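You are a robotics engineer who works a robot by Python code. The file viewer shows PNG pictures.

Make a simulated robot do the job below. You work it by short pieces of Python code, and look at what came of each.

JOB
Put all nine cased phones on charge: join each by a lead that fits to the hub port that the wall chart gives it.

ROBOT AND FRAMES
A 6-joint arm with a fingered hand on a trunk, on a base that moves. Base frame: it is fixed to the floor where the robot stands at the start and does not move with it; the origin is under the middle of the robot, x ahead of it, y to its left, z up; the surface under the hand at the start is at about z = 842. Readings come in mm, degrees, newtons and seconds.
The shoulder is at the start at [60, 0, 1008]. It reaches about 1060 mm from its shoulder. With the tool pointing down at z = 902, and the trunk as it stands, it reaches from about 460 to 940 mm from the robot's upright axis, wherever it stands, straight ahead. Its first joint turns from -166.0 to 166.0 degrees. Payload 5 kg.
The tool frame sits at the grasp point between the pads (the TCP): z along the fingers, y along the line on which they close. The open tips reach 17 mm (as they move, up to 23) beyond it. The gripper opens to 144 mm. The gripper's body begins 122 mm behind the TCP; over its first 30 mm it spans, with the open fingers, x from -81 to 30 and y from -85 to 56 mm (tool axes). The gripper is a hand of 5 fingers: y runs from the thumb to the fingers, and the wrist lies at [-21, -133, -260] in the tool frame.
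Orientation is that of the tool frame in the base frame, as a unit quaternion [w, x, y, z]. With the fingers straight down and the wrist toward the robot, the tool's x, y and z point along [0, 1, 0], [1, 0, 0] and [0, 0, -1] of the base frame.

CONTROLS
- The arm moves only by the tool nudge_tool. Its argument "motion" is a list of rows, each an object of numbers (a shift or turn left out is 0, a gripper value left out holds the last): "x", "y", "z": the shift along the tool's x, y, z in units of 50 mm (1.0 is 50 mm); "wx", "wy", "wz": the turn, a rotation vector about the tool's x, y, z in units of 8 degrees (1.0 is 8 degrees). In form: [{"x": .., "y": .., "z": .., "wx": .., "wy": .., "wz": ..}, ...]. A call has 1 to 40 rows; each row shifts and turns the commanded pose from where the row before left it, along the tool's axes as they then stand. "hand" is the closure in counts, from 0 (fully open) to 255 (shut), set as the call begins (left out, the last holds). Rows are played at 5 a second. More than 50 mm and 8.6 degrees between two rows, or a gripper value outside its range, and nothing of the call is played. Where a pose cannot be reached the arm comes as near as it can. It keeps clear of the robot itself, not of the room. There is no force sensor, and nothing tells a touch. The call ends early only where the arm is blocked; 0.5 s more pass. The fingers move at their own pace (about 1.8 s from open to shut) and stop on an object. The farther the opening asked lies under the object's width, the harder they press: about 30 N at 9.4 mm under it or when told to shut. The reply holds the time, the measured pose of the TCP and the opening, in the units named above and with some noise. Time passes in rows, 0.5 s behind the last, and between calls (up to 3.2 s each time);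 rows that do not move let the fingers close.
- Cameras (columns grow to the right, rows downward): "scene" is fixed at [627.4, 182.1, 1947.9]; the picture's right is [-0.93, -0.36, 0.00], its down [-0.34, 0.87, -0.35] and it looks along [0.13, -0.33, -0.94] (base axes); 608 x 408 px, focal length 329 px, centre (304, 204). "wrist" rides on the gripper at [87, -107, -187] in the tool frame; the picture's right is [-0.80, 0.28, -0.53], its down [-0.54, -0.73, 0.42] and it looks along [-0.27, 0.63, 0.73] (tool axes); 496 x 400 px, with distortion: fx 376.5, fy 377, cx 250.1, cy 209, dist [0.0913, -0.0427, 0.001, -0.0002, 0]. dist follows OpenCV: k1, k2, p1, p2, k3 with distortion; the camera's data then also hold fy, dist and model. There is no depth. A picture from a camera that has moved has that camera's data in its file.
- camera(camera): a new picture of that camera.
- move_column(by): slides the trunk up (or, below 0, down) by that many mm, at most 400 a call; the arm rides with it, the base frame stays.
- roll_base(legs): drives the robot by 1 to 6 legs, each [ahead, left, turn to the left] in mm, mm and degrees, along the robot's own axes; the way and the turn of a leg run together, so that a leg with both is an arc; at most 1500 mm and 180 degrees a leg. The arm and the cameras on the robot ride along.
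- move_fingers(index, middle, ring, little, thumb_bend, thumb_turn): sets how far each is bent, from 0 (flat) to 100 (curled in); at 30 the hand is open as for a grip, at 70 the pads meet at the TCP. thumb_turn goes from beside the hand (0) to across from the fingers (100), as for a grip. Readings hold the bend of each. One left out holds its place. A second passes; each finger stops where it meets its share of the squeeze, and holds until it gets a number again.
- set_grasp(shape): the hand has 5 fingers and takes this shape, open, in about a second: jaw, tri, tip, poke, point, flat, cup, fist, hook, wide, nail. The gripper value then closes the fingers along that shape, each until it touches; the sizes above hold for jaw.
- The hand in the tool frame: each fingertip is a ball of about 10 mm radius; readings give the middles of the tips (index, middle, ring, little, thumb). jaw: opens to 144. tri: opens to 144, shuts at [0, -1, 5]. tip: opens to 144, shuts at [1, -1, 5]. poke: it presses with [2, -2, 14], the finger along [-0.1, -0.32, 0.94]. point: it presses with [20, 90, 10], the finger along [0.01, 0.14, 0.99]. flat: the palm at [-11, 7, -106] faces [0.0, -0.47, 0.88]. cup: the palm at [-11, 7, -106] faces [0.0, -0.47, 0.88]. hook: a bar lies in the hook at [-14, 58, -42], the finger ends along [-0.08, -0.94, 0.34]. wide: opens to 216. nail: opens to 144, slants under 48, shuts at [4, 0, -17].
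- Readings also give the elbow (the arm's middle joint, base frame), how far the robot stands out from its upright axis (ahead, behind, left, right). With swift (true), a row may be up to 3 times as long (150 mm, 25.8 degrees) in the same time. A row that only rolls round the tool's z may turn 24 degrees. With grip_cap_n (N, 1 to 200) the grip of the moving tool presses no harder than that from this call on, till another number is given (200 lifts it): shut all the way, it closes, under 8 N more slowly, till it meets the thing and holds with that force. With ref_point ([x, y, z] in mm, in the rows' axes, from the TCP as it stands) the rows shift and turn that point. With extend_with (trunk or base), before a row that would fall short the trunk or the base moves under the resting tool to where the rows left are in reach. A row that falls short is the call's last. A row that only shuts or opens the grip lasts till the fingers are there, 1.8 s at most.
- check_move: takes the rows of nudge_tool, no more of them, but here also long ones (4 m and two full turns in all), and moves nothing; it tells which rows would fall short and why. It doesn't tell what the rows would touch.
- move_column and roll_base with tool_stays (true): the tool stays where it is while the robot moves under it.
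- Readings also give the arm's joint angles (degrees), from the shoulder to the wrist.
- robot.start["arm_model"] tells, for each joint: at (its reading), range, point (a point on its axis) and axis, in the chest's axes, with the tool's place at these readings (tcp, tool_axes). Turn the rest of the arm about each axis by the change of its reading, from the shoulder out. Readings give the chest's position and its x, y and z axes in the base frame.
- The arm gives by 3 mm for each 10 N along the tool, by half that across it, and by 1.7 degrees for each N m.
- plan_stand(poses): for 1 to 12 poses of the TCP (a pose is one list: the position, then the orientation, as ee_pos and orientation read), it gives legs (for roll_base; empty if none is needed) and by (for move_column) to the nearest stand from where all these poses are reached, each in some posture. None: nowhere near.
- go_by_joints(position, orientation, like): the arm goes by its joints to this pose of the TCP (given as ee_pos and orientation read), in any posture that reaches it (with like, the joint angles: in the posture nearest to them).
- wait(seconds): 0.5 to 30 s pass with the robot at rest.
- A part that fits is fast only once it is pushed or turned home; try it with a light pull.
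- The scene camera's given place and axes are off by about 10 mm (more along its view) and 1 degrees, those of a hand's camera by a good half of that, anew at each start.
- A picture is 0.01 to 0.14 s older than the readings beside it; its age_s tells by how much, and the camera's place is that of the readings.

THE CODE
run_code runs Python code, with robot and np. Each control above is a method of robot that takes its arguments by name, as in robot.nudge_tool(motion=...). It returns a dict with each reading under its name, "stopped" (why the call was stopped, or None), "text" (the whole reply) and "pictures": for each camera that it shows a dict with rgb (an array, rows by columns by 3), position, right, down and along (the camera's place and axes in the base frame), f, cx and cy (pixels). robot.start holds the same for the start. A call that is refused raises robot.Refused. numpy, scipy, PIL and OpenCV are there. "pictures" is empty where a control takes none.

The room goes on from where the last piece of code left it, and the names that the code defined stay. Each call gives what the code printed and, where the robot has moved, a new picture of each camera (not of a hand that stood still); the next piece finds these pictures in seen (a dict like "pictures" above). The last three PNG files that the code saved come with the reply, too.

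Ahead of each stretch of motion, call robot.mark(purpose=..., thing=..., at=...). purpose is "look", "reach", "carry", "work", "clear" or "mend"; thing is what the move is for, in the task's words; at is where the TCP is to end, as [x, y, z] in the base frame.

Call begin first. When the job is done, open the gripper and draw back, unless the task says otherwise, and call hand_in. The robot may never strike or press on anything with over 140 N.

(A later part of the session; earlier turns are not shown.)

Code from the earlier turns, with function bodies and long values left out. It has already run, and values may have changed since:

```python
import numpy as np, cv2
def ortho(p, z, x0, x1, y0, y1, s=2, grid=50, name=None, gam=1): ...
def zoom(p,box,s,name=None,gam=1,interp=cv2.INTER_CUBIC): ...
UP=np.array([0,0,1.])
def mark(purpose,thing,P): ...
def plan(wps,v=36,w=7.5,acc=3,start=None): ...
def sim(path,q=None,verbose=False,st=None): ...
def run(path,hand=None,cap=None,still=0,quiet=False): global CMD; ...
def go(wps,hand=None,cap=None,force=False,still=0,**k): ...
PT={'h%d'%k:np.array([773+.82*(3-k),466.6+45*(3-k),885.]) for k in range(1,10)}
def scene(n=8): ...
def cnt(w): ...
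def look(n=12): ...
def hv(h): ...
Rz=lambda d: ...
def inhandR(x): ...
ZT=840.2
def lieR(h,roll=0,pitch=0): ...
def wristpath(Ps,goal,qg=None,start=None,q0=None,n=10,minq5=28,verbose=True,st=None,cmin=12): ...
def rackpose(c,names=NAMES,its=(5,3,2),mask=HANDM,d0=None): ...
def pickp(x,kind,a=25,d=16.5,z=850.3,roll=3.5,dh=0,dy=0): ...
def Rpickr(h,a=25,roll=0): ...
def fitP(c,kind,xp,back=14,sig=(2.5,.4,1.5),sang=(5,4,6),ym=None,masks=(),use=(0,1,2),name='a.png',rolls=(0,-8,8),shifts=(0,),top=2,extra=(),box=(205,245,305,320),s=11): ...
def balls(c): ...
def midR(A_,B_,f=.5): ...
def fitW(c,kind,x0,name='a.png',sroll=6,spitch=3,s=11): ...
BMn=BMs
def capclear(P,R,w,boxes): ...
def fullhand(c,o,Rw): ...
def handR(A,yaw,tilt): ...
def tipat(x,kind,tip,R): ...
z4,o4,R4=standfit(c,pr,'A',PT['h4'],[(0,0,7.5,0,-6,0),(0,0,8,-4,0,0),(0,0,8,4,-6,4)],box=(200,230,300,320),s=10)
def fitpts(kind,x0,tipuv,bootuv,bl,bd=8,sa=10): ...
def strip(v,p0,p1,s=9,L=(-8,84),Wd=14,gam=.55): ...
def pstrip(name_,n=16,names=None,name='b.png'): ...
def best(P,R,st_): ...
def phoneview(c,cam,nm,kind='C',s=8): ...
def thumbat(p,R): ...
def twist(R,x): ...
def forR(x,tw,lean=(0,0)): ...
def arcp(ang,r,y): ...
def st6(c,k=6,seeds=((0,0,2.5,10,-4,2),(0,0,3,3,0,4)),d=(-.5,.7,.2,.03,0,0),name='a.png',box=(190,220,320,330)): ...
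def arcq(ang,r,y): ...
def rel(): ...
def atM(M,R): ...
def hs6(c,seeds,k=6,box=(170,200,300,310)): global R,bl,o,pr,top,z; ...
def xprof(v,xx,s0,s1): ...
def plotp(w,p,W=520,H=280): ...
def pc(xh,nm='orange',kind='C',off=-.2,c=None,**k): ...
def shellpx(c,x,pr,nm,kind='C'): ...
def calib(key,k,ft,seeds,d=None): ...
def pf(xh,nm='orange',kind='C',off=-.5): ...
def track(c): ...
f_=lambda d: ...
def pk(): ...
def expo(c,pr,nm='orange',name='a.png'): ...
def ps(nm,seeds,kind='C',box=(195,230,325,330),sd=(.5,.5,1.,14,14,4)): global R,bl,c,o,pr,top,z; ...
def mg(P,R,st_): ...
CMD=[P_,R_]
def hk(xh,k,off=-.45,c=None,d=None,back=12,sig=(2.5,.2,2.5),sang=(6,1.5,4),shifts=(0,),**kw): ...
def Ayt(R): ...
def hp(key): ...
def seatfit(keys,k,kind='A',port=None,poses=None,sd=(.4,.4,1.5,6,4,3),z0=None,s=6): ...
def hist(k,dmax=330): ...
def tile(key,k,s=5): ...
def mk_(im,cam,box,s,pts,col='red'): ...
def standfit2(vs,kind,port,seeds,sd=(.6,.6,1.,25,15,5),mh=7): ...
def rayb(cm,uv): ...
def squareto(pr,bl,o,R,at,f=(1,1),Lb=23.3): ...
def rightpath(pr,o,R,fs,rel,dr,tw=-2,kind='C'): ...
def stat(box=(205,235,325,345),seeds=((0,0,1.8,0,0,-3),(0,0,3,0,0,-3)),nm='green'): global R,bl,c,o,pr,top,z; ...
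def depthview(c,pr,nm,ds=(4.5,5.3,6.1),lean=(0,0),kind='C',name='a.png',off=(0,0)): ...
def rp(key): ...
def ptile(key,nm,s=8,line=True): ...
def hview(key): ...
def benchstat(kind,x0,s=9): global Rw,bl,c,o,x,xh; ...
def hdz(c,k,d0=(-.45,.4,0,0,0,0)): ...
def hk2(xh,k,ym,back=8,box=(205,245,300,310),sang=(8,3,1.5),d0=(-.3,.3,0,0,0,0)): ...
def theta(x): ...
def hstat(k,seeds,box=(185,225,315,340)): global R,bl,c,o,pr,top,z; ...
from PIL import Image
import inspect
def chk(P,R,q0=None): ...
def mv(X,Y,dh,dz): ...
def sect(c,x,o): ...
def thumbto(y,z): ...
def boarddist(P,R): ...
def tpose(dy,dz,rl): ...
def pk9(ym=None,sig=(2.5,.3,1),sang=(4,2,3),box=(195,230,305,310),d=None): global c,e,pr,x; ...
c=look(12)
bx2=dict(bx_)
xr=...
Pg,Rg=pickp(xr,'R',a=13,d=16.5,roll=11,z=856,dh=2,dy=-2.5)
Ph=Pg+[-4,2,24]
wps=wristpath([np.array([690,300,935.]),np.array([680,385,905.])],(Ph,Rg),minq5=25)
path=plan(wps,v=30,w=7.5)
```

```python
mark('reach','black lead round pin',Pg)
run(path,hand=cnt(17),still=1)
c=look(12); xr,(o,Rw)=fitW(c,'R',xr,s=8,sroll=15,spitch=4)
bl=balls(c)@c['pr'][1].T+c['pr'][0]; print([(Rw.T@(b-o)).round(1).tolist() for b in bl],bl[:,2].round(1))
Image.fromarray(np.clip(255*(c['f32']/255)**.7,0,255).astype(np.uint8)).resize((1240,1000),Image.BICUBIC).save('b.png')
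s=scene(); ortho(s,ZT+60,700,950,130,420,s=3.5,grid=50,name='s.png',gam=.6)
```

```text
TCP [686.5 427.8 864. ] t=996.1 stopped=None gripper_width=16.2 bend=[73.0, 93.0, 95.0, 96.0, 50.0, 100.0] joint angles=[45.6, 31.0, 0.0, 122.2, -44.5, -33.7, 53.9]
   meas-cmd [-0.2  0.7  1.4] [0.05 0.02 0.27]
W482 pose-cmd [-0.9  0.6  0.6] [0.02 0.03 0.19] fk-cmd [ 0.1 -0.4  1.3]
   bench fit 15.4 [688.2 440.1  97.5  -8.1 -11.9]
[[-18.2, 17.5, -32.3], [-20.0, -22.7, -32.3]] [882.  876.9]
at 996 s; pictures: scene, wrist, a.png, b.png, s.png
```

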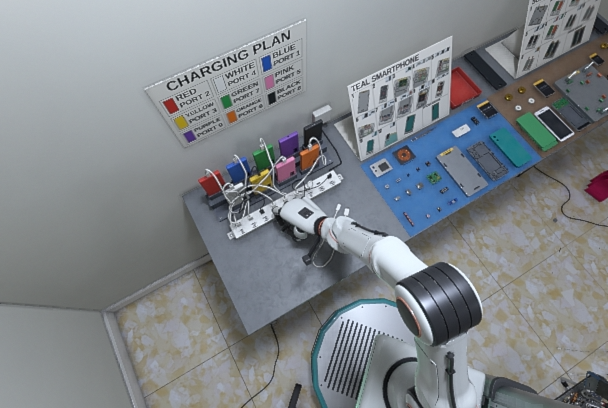

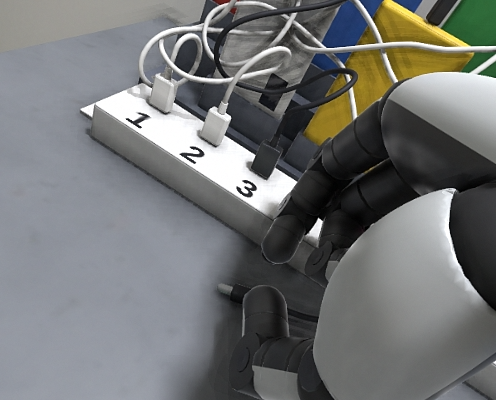

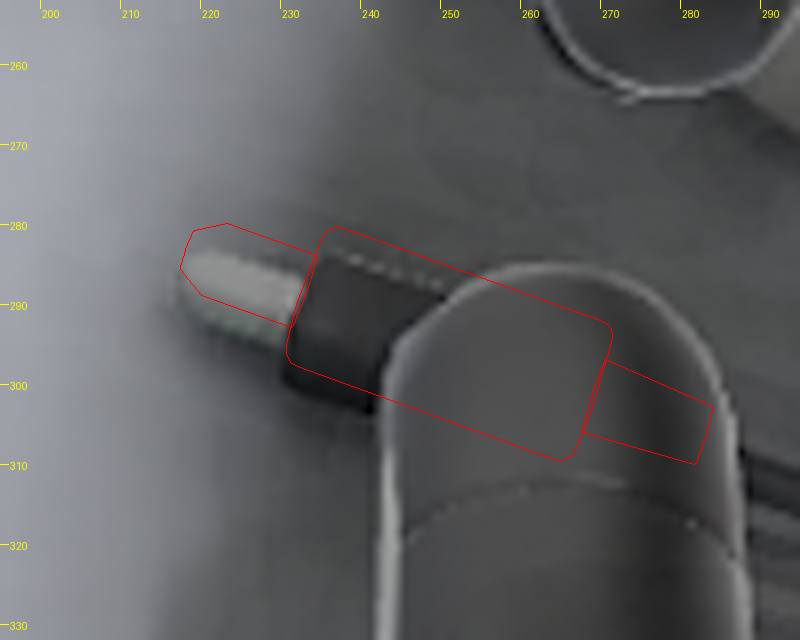

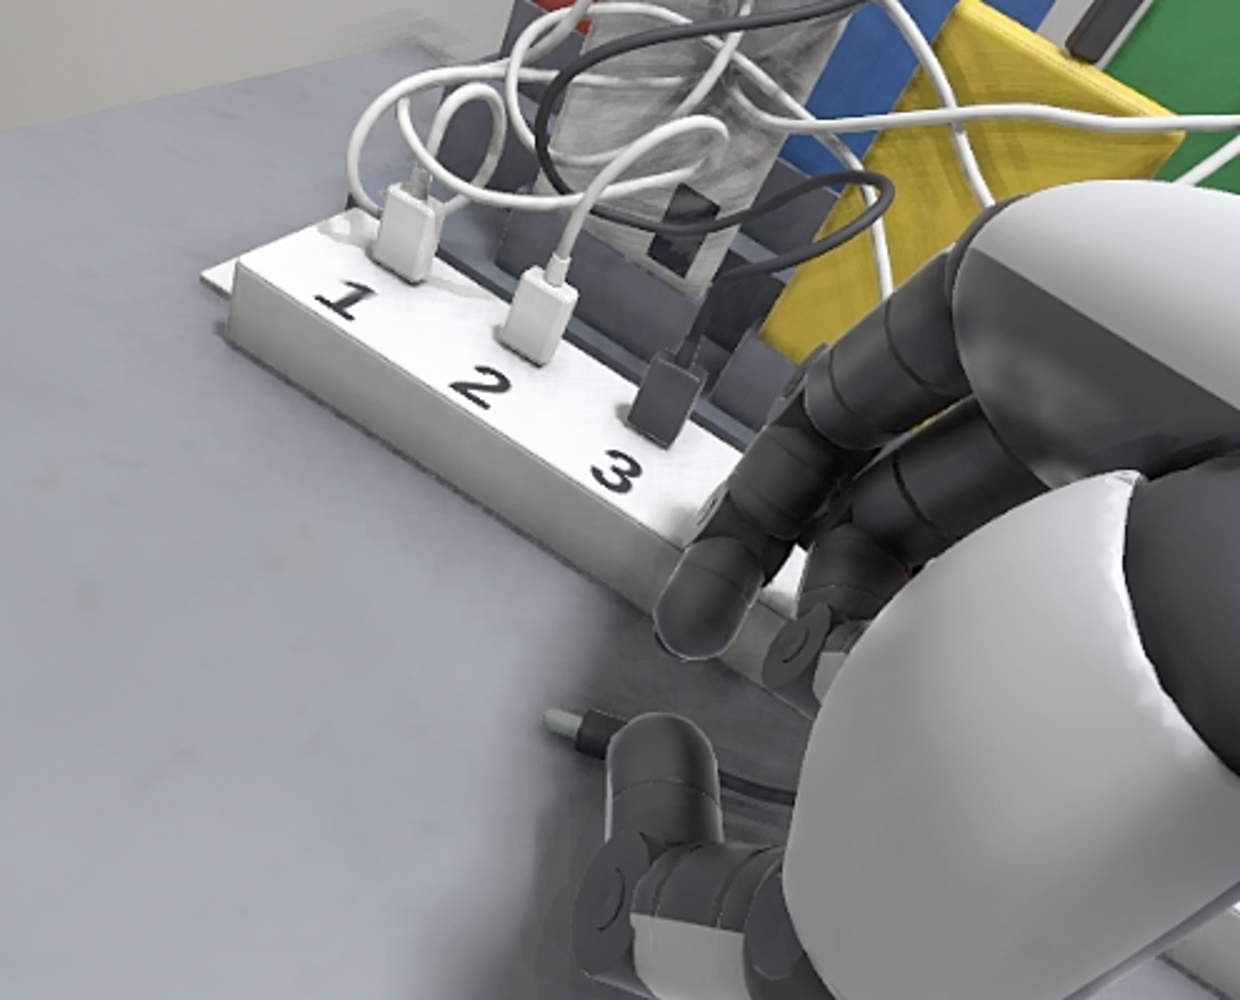

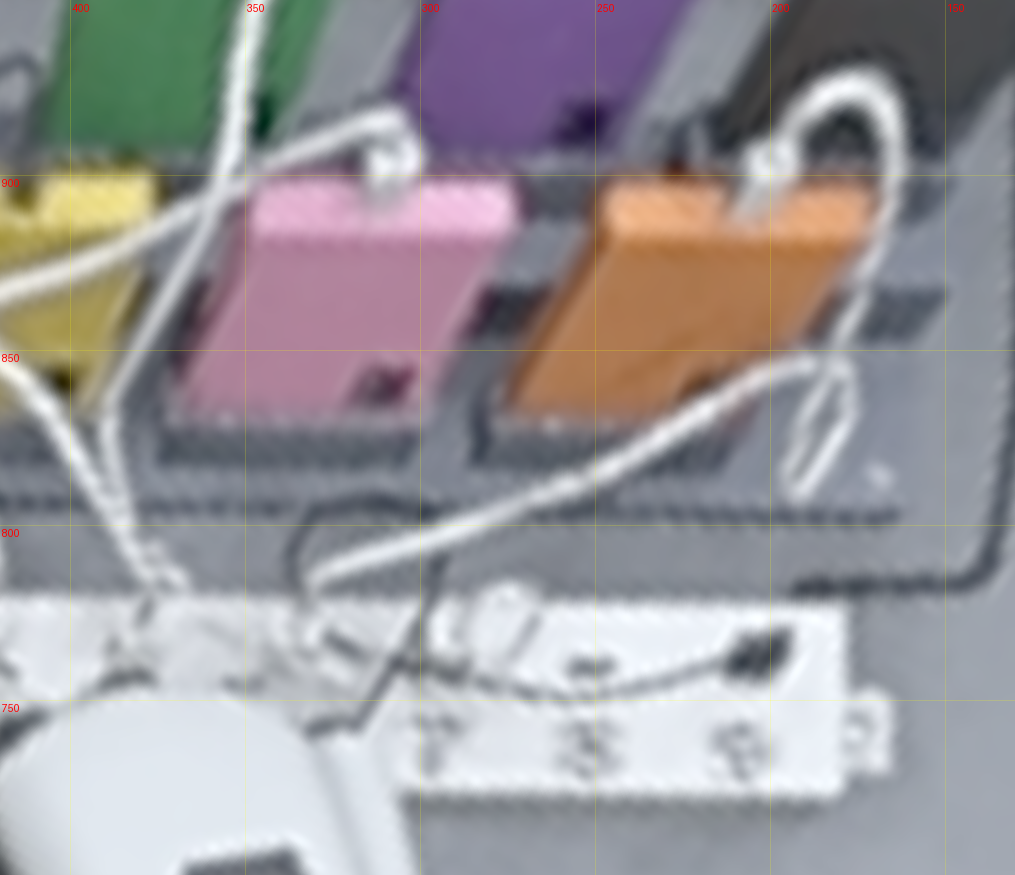

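```python
xr,(o,Rw)=fitW(c,'R',[686,440.3,98,0,-14],s=8,sroll=15,spitch=3)
Pg,Rg=pickp(xr,'R',a=13,d=16.5,roll=11,z=855.5,dh=2,dy=-1.5)
print(Pg.round(1),capclear(Pg,Rg,16.5,bx2))
go([(Pg+[-2,0,9],Rg),(Pg,Rg)],v=9,w=4,still=1)
c=look(12); xr,(o,Rw)=fitW(c,'R',xr,s=8,sroll=15,spitch=4,name='a2.png')
bl=balls(c)@c['pr'][1].T+c['pr'][0]; print([(lieR(xr[2],0,xr[4]).T@(b-o)).round(1).tolist() for b in bl],bl[:,2].round(1))
```

```text
bench fit 26.9 [685.7 439.6  96.1 -12.9 -13.2]
[689.4 423.7 838.3] [(1.1, 0, 'bench'), (1.5, 1, 'bench'), (5.2, 3, 'hub')]
  sim: rows 5 err 0.0 jump 3 margin 25 q5 34..35 clear 5 ('curl2', 'hub') q [ 45.  35.   0. 122. -37. -35.  48.]
TCP [688.3 425.1 839.8] t=997.8 stopped=None gripper_width=16.3 bend=[73.0, 93.0, 95.0, 96.0, 50.0, 100.0] joint angles=[45.3, 34.2, 0.0, 121.8, -37.3, -34.9, 48.5]
   meas-cmd [-1.1  1.3  1.5] [0.02 0.13 0.27]
W483 pose-cmd [-1.3  0.7  1.4] [-0.    0.14  0.26] fk-cmd [-0.6 -0.4  2.6]
   bench fit 42.9 [686.2 440.4  94.9   0.2 -14.4]
[[-17.7, 14.5, -10.5], [-18.8, -22.3, -4.4]] [859.3 853.7]
at 998 s; pictures: scene, wrist, a.png, a2.png
```

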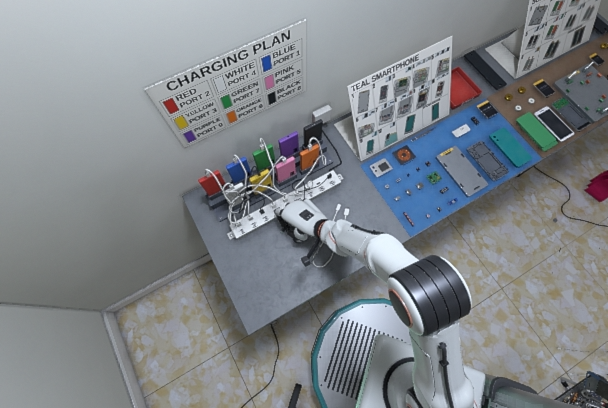

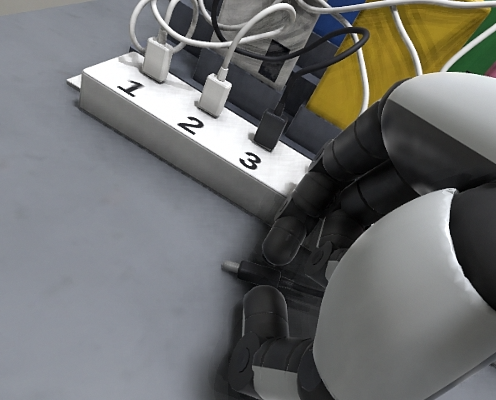

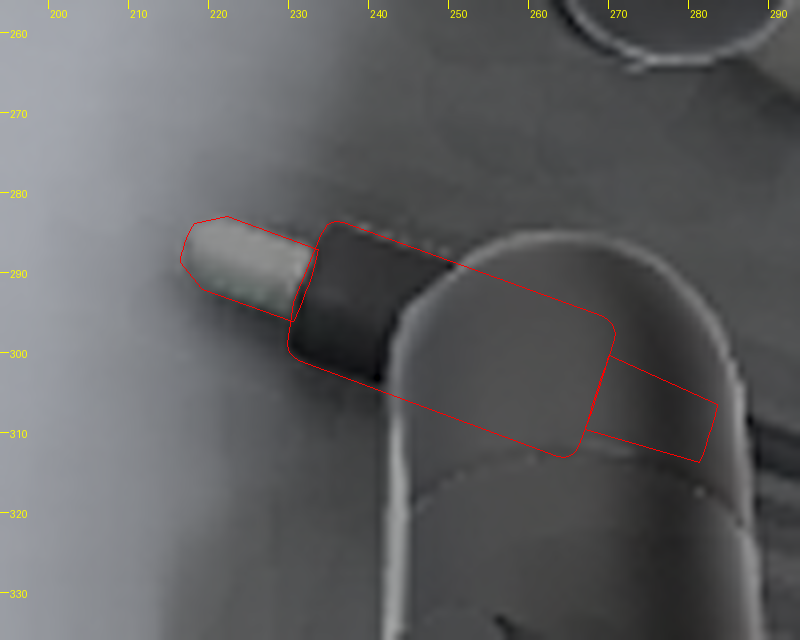

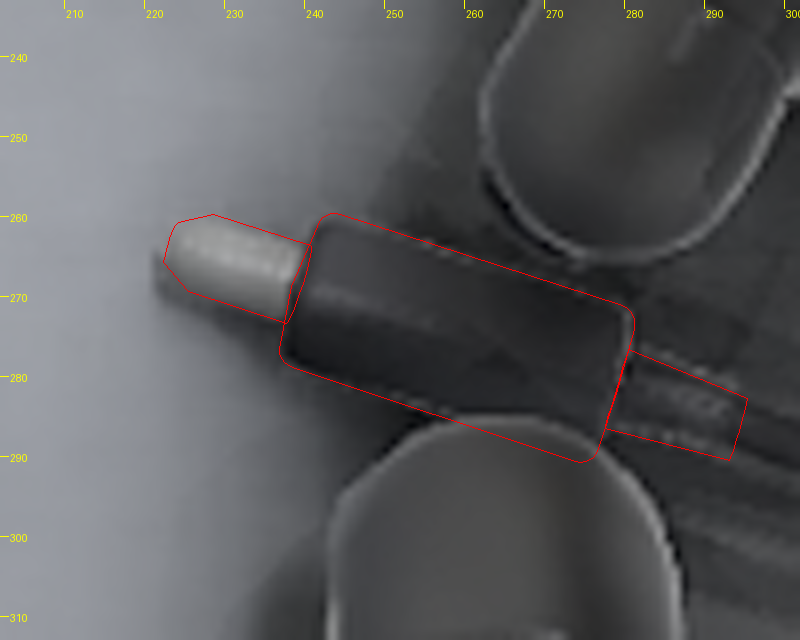

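```python
M=CMD[0]+CMD[1]@BMn; lf=np.array([np.sin(np.radians(xr[2])),-np.cos(np.radians(xr[2])),0])
R2=Rpickr(xr[2]+3,13,5)
run([atM(M+lf*2.6-UP*1.2+hv(xr[2])*.8,R2)],hand=cnt(13),quiet=True)
run([(CMD[0],R2)],hand=255,cap=13,still=1)
c=look(12); xr,(o,Rw)=fitW(c,'R',xr,s=8,sroll=15,spitch=5,name='a2.png')
bl=balls(c)@c['pr'][1].T+c['pr'][0]; print([(Rw.T@(b-o)).round(1).tolist() for b in bl],bl[:,2].round(1)); xh=fullhand(c,o,Rw); print(xh.round(1))
```

```text
TCP [688.5 424.1 841.3] t=998.4 gripper_width=11.6
   meas-cmd [-1.6 -0.4  4.6] [ 0.08 -0.85  0.  ]
TCP [690.9 425.8 841.7] t=1000.0 stopped=None gripper_width=2.1 bend=[75.0, 99.0, 100.0, 100.0, 54.0, 100.0] joint angles=[44.2, 33.8, 0.0, 118.4, -50.8, -26.6, 59.5]
   meas-cmd [0.7 1.3 5. ] [-0.06 -0.56  0.13]
W484 pose-cmd [-0.3  1.   4.2] [-0.11 -0.58  0.11] fk-cmd [0.1 0.7 3.9]
   bench fit 19.8 [687.4 440.2  96.5 -20.7 -15.8]
[[-16.3, 11.1, -6.4], [-18.5, -11.0, -12.8]] [858.9 857.7]
[ 15.4  -0.   -0.6  28.7  -0.1 -15. ]
at 1000 s; pictures: scene, wrist, a2.png
```

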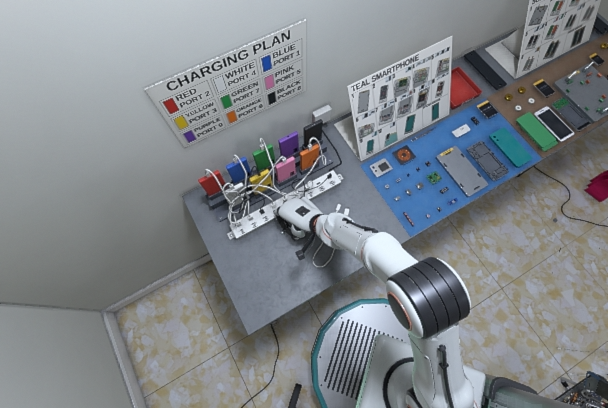

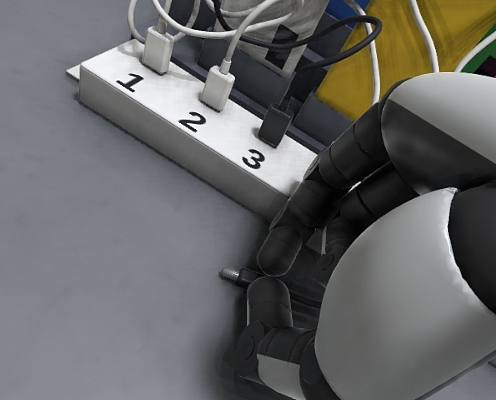

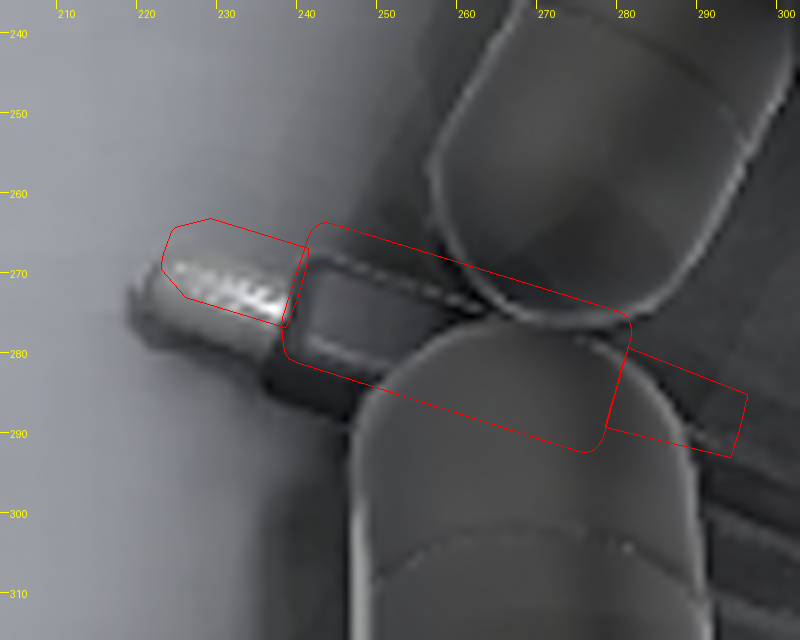

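```python
for p0 in (-4,-10):
    xr,(o,Rw)=fitW(c,'R',[685,440,97,0,p0],s=8,sroll=12,spitch=5,name='a%d.png'%-p0)
    bl=balls(c)@c['pr'][1].T+c['pr'][0]; print([(Rw.T@(b-o)).round(1).tolist() for b in bl],bl[:,2].round(1)); xh=fullhand(c,o,Rw); print(xh.round(1))
zoom(c,(205,230,335,330),8,gam=.45).save('w.png')
```

```text
bench fit 30.4 [684.8 440.1  99.8  -2.   -7. ]
[[-15.4, 10.3, -12.3], [-16.6, -12.8, -11.8]] [858.9 857.7]
[15.6 -2.6 -0.4 19.6 -2.4  3.3]
   bench fit 31.1 [684.8 440.1  97.8  -1.6 -11. ]
[[-15.9, 10.7, -11.4], [-17.7, -12.3, -10.5]] [858.9 857.7]
[15.6 -2.6 -0.3 23.7 -0.8  3.9]
at 1000 s; pictures: a4.png, a10.png, w.png
```

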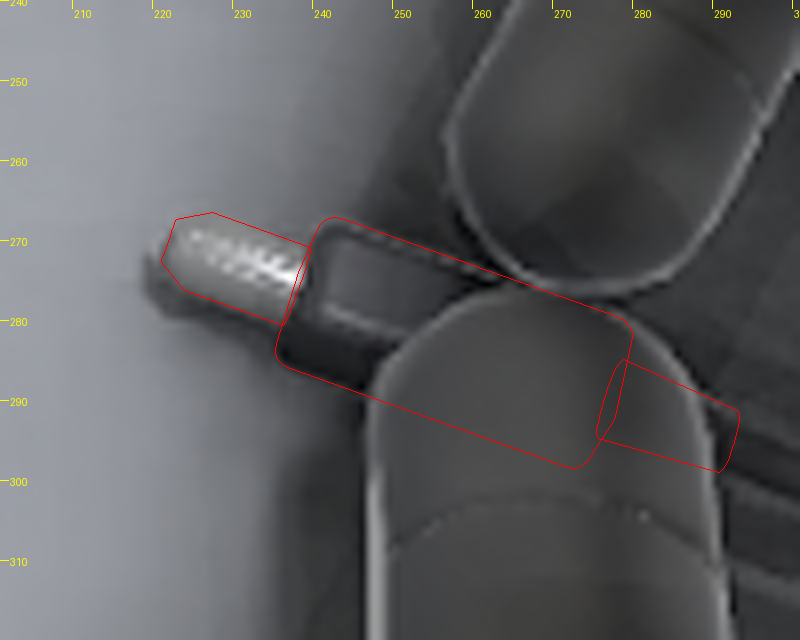

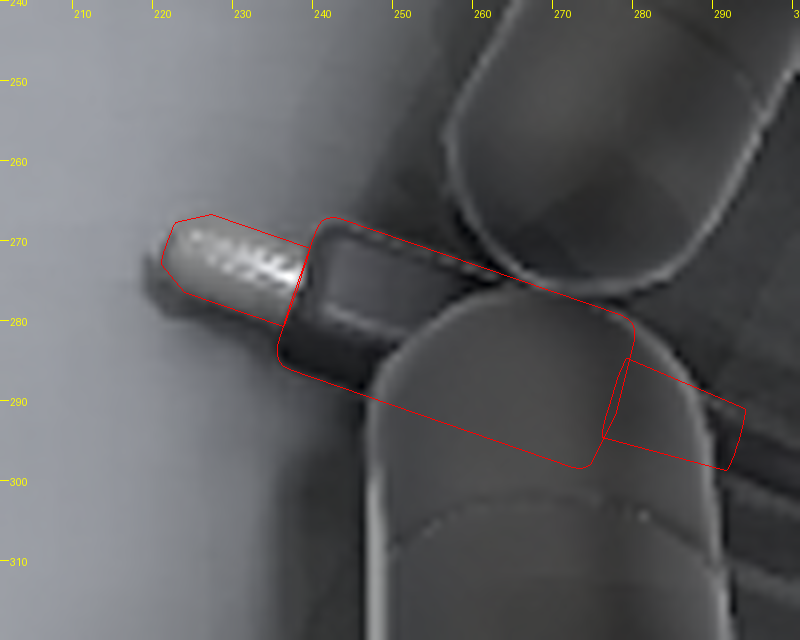

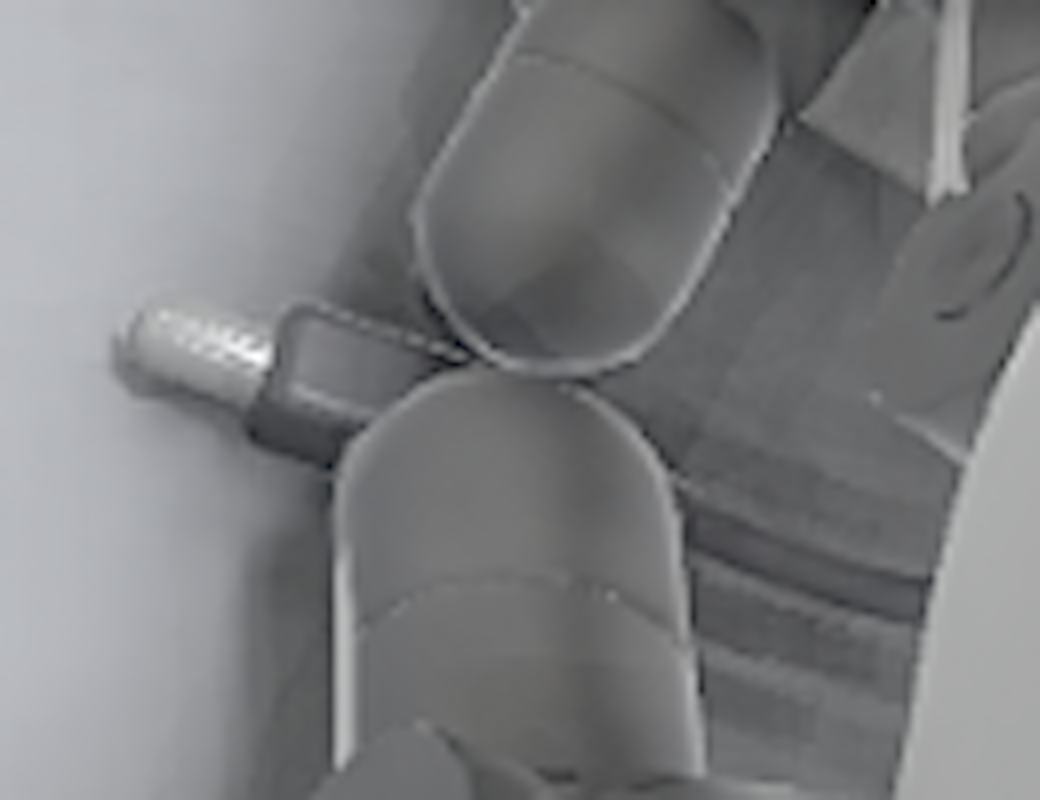

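```python
P0=CMD[0].copy(); Q=Rz(8); M=P0+CMD[1]@BMn
R3=Q@CMD[1]
mark('mend','black lead round pin, deeper grip',M+[-30,-6,0])
go([atM(M+[-12,-1.5,2.5],midR(CMD[1],R3,.4)),atM(M+[-30,-6,.5],R3)],v=9,w=4)
M=CMD[0]+CMD[1]@BMn; R4=Rpickr(105,19,4)
run([atM(M-UP*1,midR(R3,R4,.5)),atM(M-UP*2.5,R4)],hand=cnt(14),still=1)
c=look(12); xr,(o,Rw)=fitW(c,'R',[652.5,434,106,0,-10],s=8,sroll=12,spitch=5,name='a.png')
bl=balls(c)@c['pr'][1].T+c['pr'][0]; print([(lieR(xr[2],0,xr[4]).T@(b-o)).round(1).tolist() for b in bl],bl[:,2].round(1))
```

```text
sim: rows 6 err 0.0 jump 3 margin 27 q5 27..32 clear -0 ('curl2', 'hub') q [ 48.  33.   0. 120. -63. -32.  65.]
Traceback (most recent call last):
  File "code774", line 4, in <module>
    go([atM(M+[-12,-1.5,2.5],midR(CMD[1],R3,.4)),atM(M+[-30,-6,.5],R3)],v=9,w=4)
    ~~^^^^^^^^^^^^^^^^^^^^^^^^^^^^^^^^^^^^^^^^^^^^^^^^^^^^^^^^^^^^^^^^^^^^^^^^^^
  File "code11", line 67, in go
    if not(ok or force): raise RuntimeError('path not ok')
                         ^^^^^^^^^^^^^^^^^^^^^^^^^^^^^^^^^
RuntimeError: path not ok
at 1000 s; pictures: none, as the robot has not moved
```

```python
go([atM(M+[-12,-1.5,3.5],midR(CMD[1],R3,.3)),atM(M+[-30,-6,1.5],R3)],v=9,w=4,force=True)
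M=CMD[0]+CMD[1]@BMn; R4=Rpickr(105,19,4)
run([atM(M-UP*1,midR(R3,R4,.5)),atM(M-UP*2.5,R4)],hand=cnt(14),still=1)
c=look(12); xr,(o,Rw)=fitW(c,'R',[652.5,434,106,0,-10],s=8,sroll=12,spitch=5,name='a.png')
bl=balls(c)@c['pr'][1].T+c['pr'][0]; print([(lieR(xr[2],0,xr[4]).T@(b-o)).round(1).tolist() for b in bl],bl[:,2].round(1))
```

```text
sim: rows 6 err 0.0 jump 3 margin 27 q5 27..32 clear 0 ('curl2', 'hub') q [ 48.  33.   0. 120. -63. -32.  65.]
TCP [659.2 418.9 840.7] t=1001.7 stopped=None gripper_width=2.5 bend=[74.0, 100.0, 100.0, 100.0, 55.0, 100.0] joint angles=[47.6, 32.7, 0.0, 120.3, -63.7, -32.1, 65.8]
   meas-cmd [-0.8  0.   2.5] [0.03 0.12 0.  ]
TCP [658.8 421.7 836.9] t=1002.8 stopped=None gripper_width=13.0 bend=[73.0, 97.0, 99.0, 100.0, 51.0, 100.0] joint angles=[49.9, 35.2, 0.0, 117.7, -69.9, -37.1, 76.5]
   meas-cmd [-0.4  1.2  1.2] [ 0.03 -0.01  0.04]
W485 pose-cmd [-1.1  1.   2.1] [0.02 0.04 0.02] fk-cmd [ 0.3 -0.5  2.2]
   bench fit 49.3 [651.3 434.6 110.4   0.9 -13.3]
[[-19.6, 16.9, -6.2], [-17.5, -16.3, -5.1]] [855.1 853.6]
at 1003 s; pictures: scene, wrist, a.png
```

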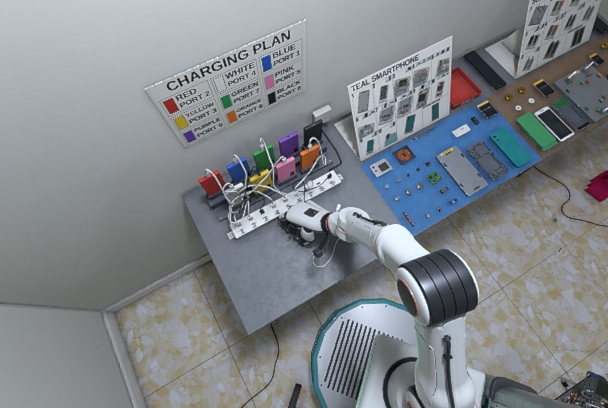

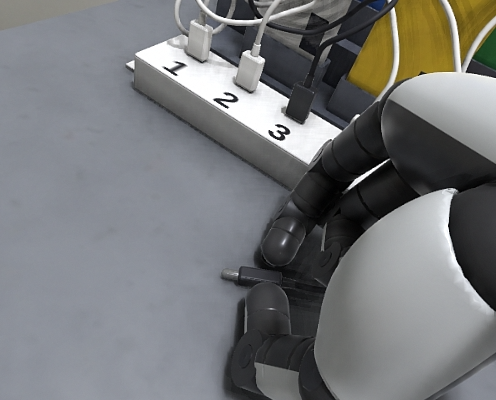

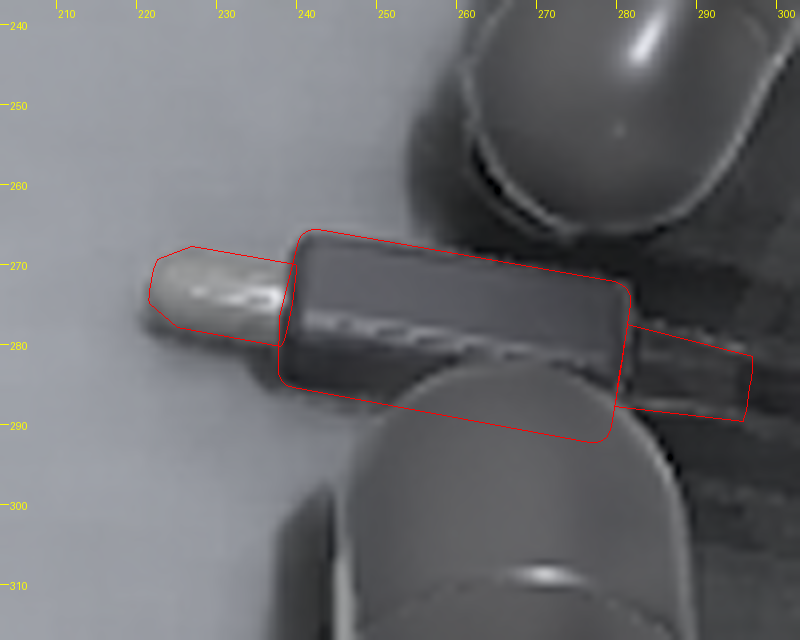

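```python
M=CMD[0]+CMD[1]@BMn; R4=Rpickr(107,19,3.5)
run([atM(M+hv(110)*1.2,R4)],hand=255,cap=13,still=2)
c=look(12); xr,(o,Rw)=fitW(c,'R',xr,s=8,sroll=12,spitch=5,name='a.png')
bl=balls(c)@c['pr'][1].T+c['pr'][0]; print([(Rw.T@(b-o)).round(1).tolist() for b in bl],bl[:,2].round(1)); xh=fullhand(c,o,Rw); print(xh.round(1))
port=PT['purple']; Ri=handR(27,0,0); Pi=tipat(xh,'R',port+UP*16+[-4,0,0],Ri); print(Pi,chk(Pi,Ri))
wps=wristpath([np.array([662,414,870.]),np.array([680,385,945.]),np.array([710,345,1030.]),np.array([780,305,1085.]),np.array([860,285,1085.])],(Pi,Ri),minq5=25,n=12)
path=plan(wps,v=26,w=7.5); print(sim(path))
for p_,r_ in path[::2]: print(p_.round(0),Ayt(r_),(p_+r_@(xh[:3]+inhandR(xh)[:,0]*9.5)).round(0))
```

```text
TCP [657.  422.1 837.1] t=1003.9 stopped=None gripper_width=5.6 bend=[74.0, 96.0, 97.0, 99.0, 54.0, 100.0] joint angles=[50.0, 35.5, 0.0, 116.5, -74.4, -37.6, 79.8]
   meas-cmd [-1.7  0.4  1.4] [0.08 0.31 0.02]
W486 pose-cmd [-1.7  0.3  1.9] [0.01 0.27 0.03] fk-cmd [-0.3 -0.6  2.6]
   bench fit 33.5 [650.4 434.9 112.4  -2.  -13.2]
[[-18.3, 10.0, -7.2], [-17.3, -12.6, -8.3]] [856.2 856.2]
[15.8 -2.  -2.1 32.1 -6.  -0. ]
[ 908.61  284.6  1066.93] (66, [59.0, 41.0, 0.0, 81.0, -77.0, -62.0, 9.0], [(44, ('knuckle', 'back')), (72, ('knuckle', 'front')), (78, ('thumb', 'back'))])
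  wristpath turn 104 (direct 103) clear 20 (0, 0) [[-67, 105, 7], [-55, 94, 13], [-43, 76, 19], [-29, 56, 18], [-17, 42, 13], [-6, 31, 4]]
  sim: rows 21 err 0.0 jump 5 margin 27 q5 38..62 clear 15 ('curl2', 'hub') q [ 59.  41.   0.  81. -77. -62.   9.]
(True, array([ 58.71,  41.16,   0.  ,  81.04, -76.87, -62.3 ,   8.86]))
[659. 421. 839.] [107.8 -70.2   4.5] [648. 442. 843.]
[662. 415. 867.] [100.9 -60.9   9.5] [647. 435. 868.]
[671. 399. 912.] [ 92.1 -52.9  14.2] [655. 417. 910.]
[683. 380. 957.] [ 83.4 -46.4  17.3] [667. 396. 951.]
[ 697.  360. 1001.] [ 74.2 -39.8  19. ] [680. 375. 991.]
[ 717.  339. 1041.] [ 64.7 -33.2  19.1] [ 701.  352. 1028.]
[ 749.  319. 1072.] [ 55.7 -26.6  17.9] [ 734.  329. 1056.]
[ 793.  300. 1085.] [ 47.4 -19.8  15.1] [ 779.  308. 1067.]
[ 841.  287. 1085.] [ 39.7 -12.7  10.9] [ 828.  291. 1065.]
[ 889.  285. 1079.] [31.1 -4.3  4.2] [ 879.  284. 1057.]
[ 909.  285. 1067.] [27.  0. -0.] [ 900.  282. 1044.]
at 1004 s; pictures: scene, wrist, a.png
```

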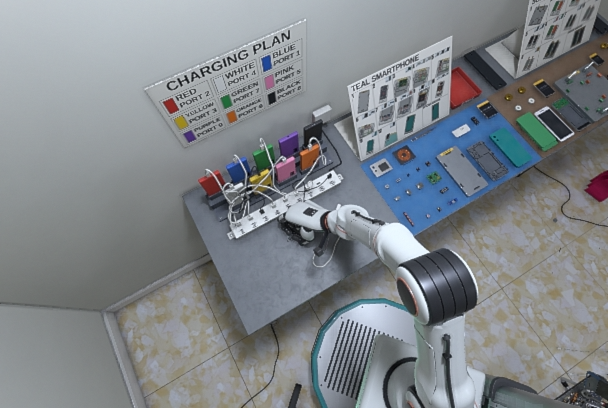

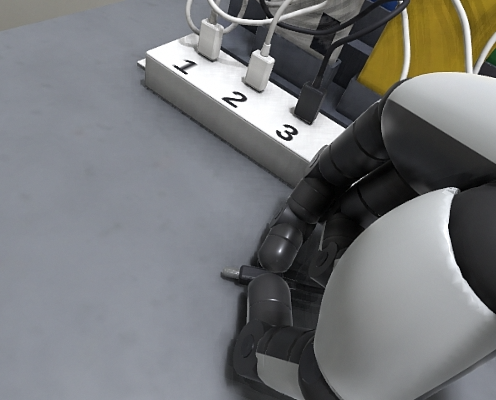

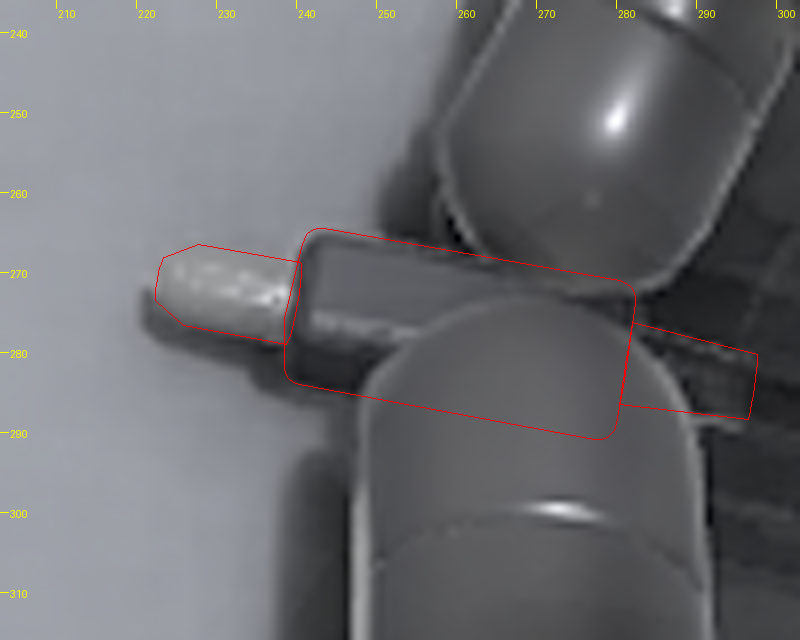

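```python
mark('carry','black lead round pin to purple phone',Pi)
go(wps[:6],v=26,w=7.5,still=1)
c=look(12); Image.fromarray(np.clip(255*(c['f32']/255)**.7,0,255).astype(np.uint8)).resize((1240,1000),Image.BICUBIC).save('b.png')
s=scene(); ortho(s,ZT+60,650,950,130,450,s=3,grid=50,name='s.png',gam=.6)
x=fitP(c,'R',xh,back=14,sig=(2.5,.8,2),sang=(6,5,10),rolls=(0,),name='a.png')
```

```text
sim: rows 12 err 0.0 jump 5 margin 27 q5 38..50 clear 15 ('curl2', 'hub') q [ 57.  16.   0. 119. -75. -50.  44.]
TCP [ 709.9  345.6 1032.4] t=1006.7 stopped=None gripper_width=6.0 bend=[74.0, 100.0, 100.0, 100.0, 54.0, 100.0] joint angles=[57.4, 15.1, 0.0, 118.5, -76.1, -50.1, 44.9]
   meas-cmd [-0.1  0.6  2.4] [-0.02  0.2   0.18]
W487 pose-cmd [-0.5  0.6  3.3] [0.01 0.15 0.18] fk-cmd [ 0.5 -0.7  4.2]
   fit 44.6 [15.3 -1.2 -0.8 33.5 -3.6 -9.2] tip [23.2 -1.8  4.4]
at 1007 s; pictures: scene, wrist, b.png, s.png, a.png
```

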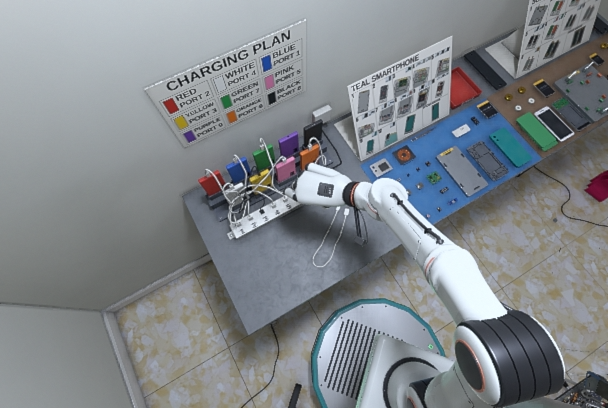

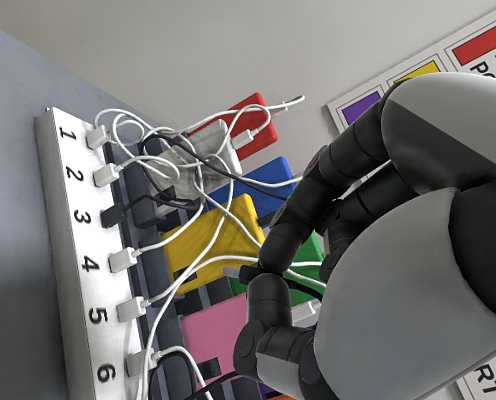

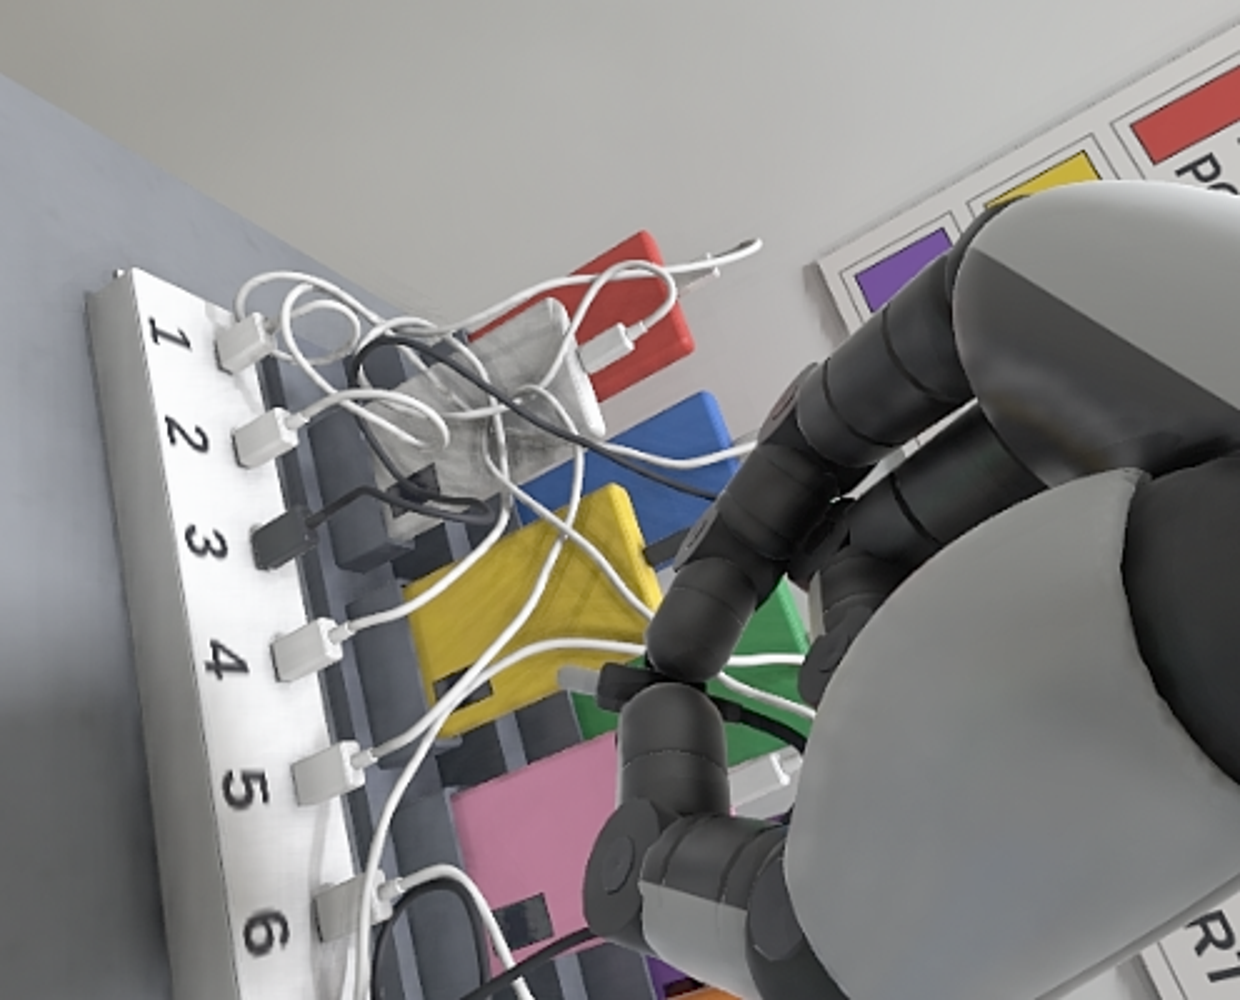

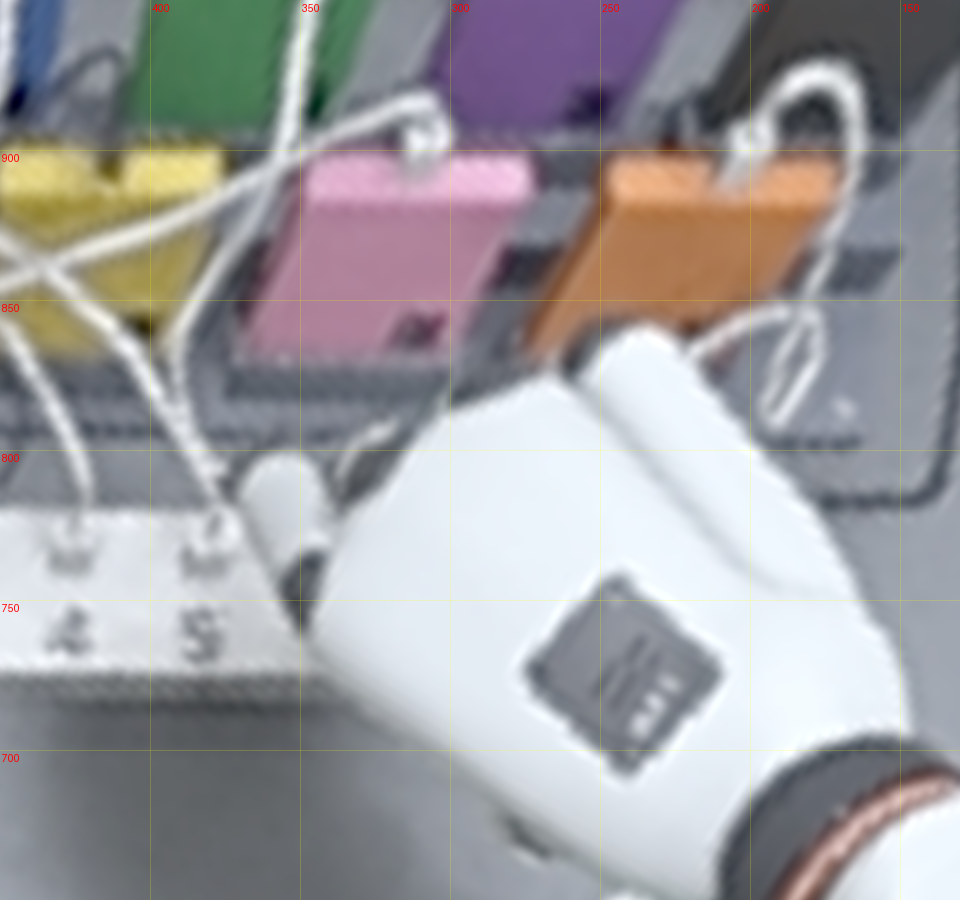

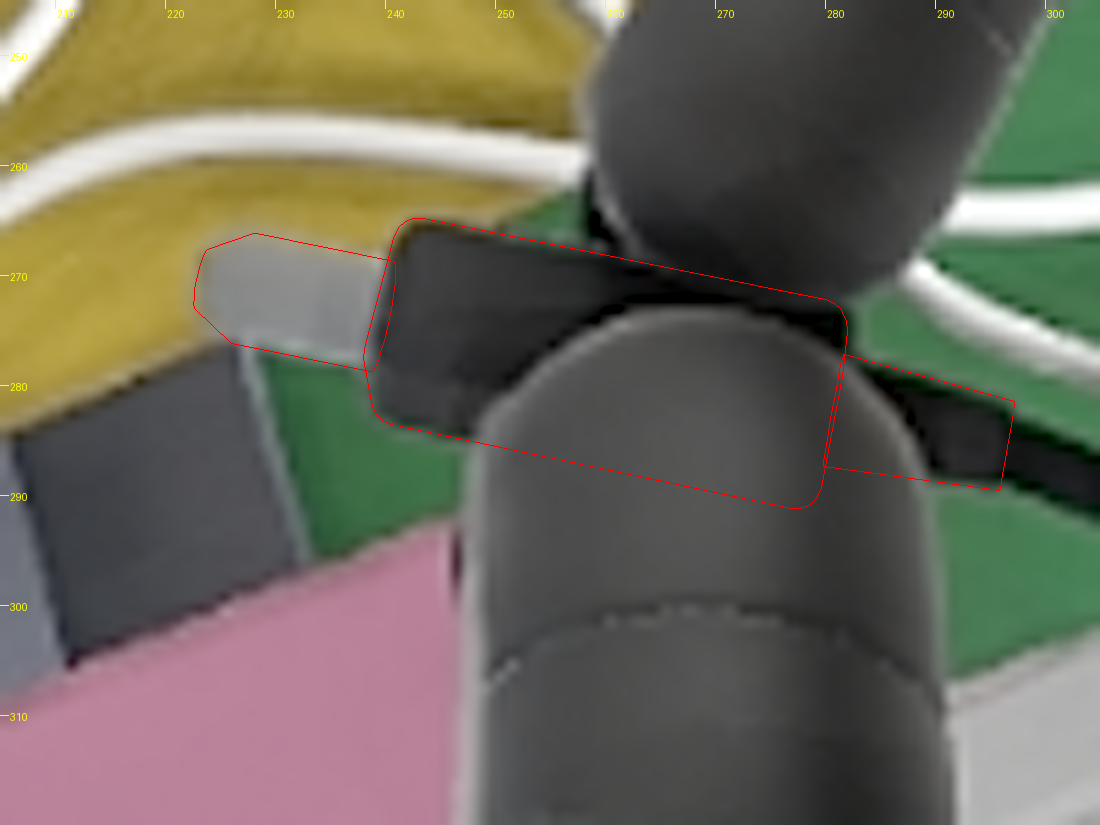

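```python
xh=x.copy(); Ri=handR(31,0,2); Pi=tipat(xh,'R',port+UP*16+[-4,0,0],Ri)
go(wps[6:9],v=24,w=7.5,still=1)
c=look(12); Image.fromarray(np.clip(255*(c['f32']/255)**.7,0,255).astype(np.uint8)).resize((1240,1000),Image.BICUBIC).save('b.png')
x=fitP(c,'R',xh,back=14,sig=(2.5,.8,2),sang=(6,5,10),rolls=(0,),name='a.png')
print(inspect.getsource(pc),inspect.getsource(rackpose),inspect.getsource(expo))
```

```text
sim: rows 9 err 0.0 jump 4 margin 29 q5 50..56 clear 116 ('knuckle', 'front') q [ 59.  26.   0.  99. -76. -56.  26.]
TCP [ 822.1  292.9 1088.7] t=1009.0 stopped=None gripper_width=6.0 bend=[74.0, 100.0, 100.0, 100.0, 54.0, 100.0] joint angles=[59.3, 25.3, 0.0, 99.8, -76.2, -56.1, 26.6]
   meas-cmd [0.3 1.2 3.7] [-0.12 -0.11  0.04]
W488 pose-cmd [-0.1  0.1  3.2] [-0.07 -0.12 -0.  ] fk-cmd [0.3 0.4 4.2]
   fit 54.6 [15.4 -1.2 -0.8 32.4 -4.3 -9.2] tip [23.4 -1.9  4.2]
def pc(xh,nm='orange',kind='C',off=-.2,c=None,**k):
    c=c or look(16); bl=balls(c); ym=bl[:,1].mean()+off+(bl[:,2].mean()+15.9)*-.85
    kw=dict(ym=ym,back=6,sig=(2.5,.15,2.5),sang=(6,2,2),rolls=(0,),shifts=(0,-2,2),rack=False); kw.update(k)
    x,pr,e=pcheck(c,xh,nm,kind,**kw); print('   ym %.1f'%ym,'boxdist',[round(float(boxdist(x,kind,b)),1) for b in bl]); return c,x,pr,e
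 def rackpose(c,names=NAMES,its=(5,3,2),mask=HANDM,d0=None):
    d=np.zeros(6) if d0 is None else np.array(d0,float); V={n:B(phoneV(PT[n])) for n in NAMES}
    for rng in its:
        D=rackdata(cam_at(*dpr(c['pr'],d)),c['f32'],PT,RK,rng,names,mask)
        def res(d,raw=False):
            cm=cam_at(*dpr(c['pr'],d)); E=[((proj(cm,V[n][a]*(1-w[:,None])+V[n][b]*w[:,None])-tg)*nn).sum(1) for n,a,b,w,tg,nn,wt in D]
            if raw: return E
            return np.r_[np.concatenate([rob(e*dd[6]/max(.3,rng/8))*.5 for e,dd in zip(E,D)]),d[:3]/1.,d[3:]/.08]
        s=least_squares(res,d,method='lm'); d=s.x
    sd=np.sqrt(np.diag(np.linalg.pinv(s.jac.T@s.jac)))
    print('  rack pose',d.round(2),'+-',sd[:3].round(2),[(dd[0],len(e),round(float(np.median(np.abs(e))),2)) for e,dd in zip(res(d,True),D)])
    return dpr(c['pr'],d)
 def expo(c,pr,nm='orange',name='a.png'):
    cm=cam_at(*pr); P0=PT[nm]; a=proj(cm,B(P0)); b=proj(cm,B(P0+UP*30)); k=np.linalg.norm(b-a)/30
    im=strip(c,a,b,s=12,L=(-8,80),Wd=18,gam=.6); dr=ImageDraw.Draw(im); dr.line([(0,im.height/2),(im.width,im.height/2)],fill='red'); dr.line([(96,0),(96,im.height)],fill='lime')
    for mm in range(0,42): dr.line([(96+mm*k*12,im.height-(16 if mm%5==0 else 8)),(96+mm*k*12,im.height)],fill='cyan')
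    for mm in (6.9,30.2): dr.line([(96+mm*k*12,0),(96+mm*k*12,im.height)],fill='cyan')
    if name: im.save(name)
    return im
at 1009 s; pictures: scene, wrist, b.png, a.png
```

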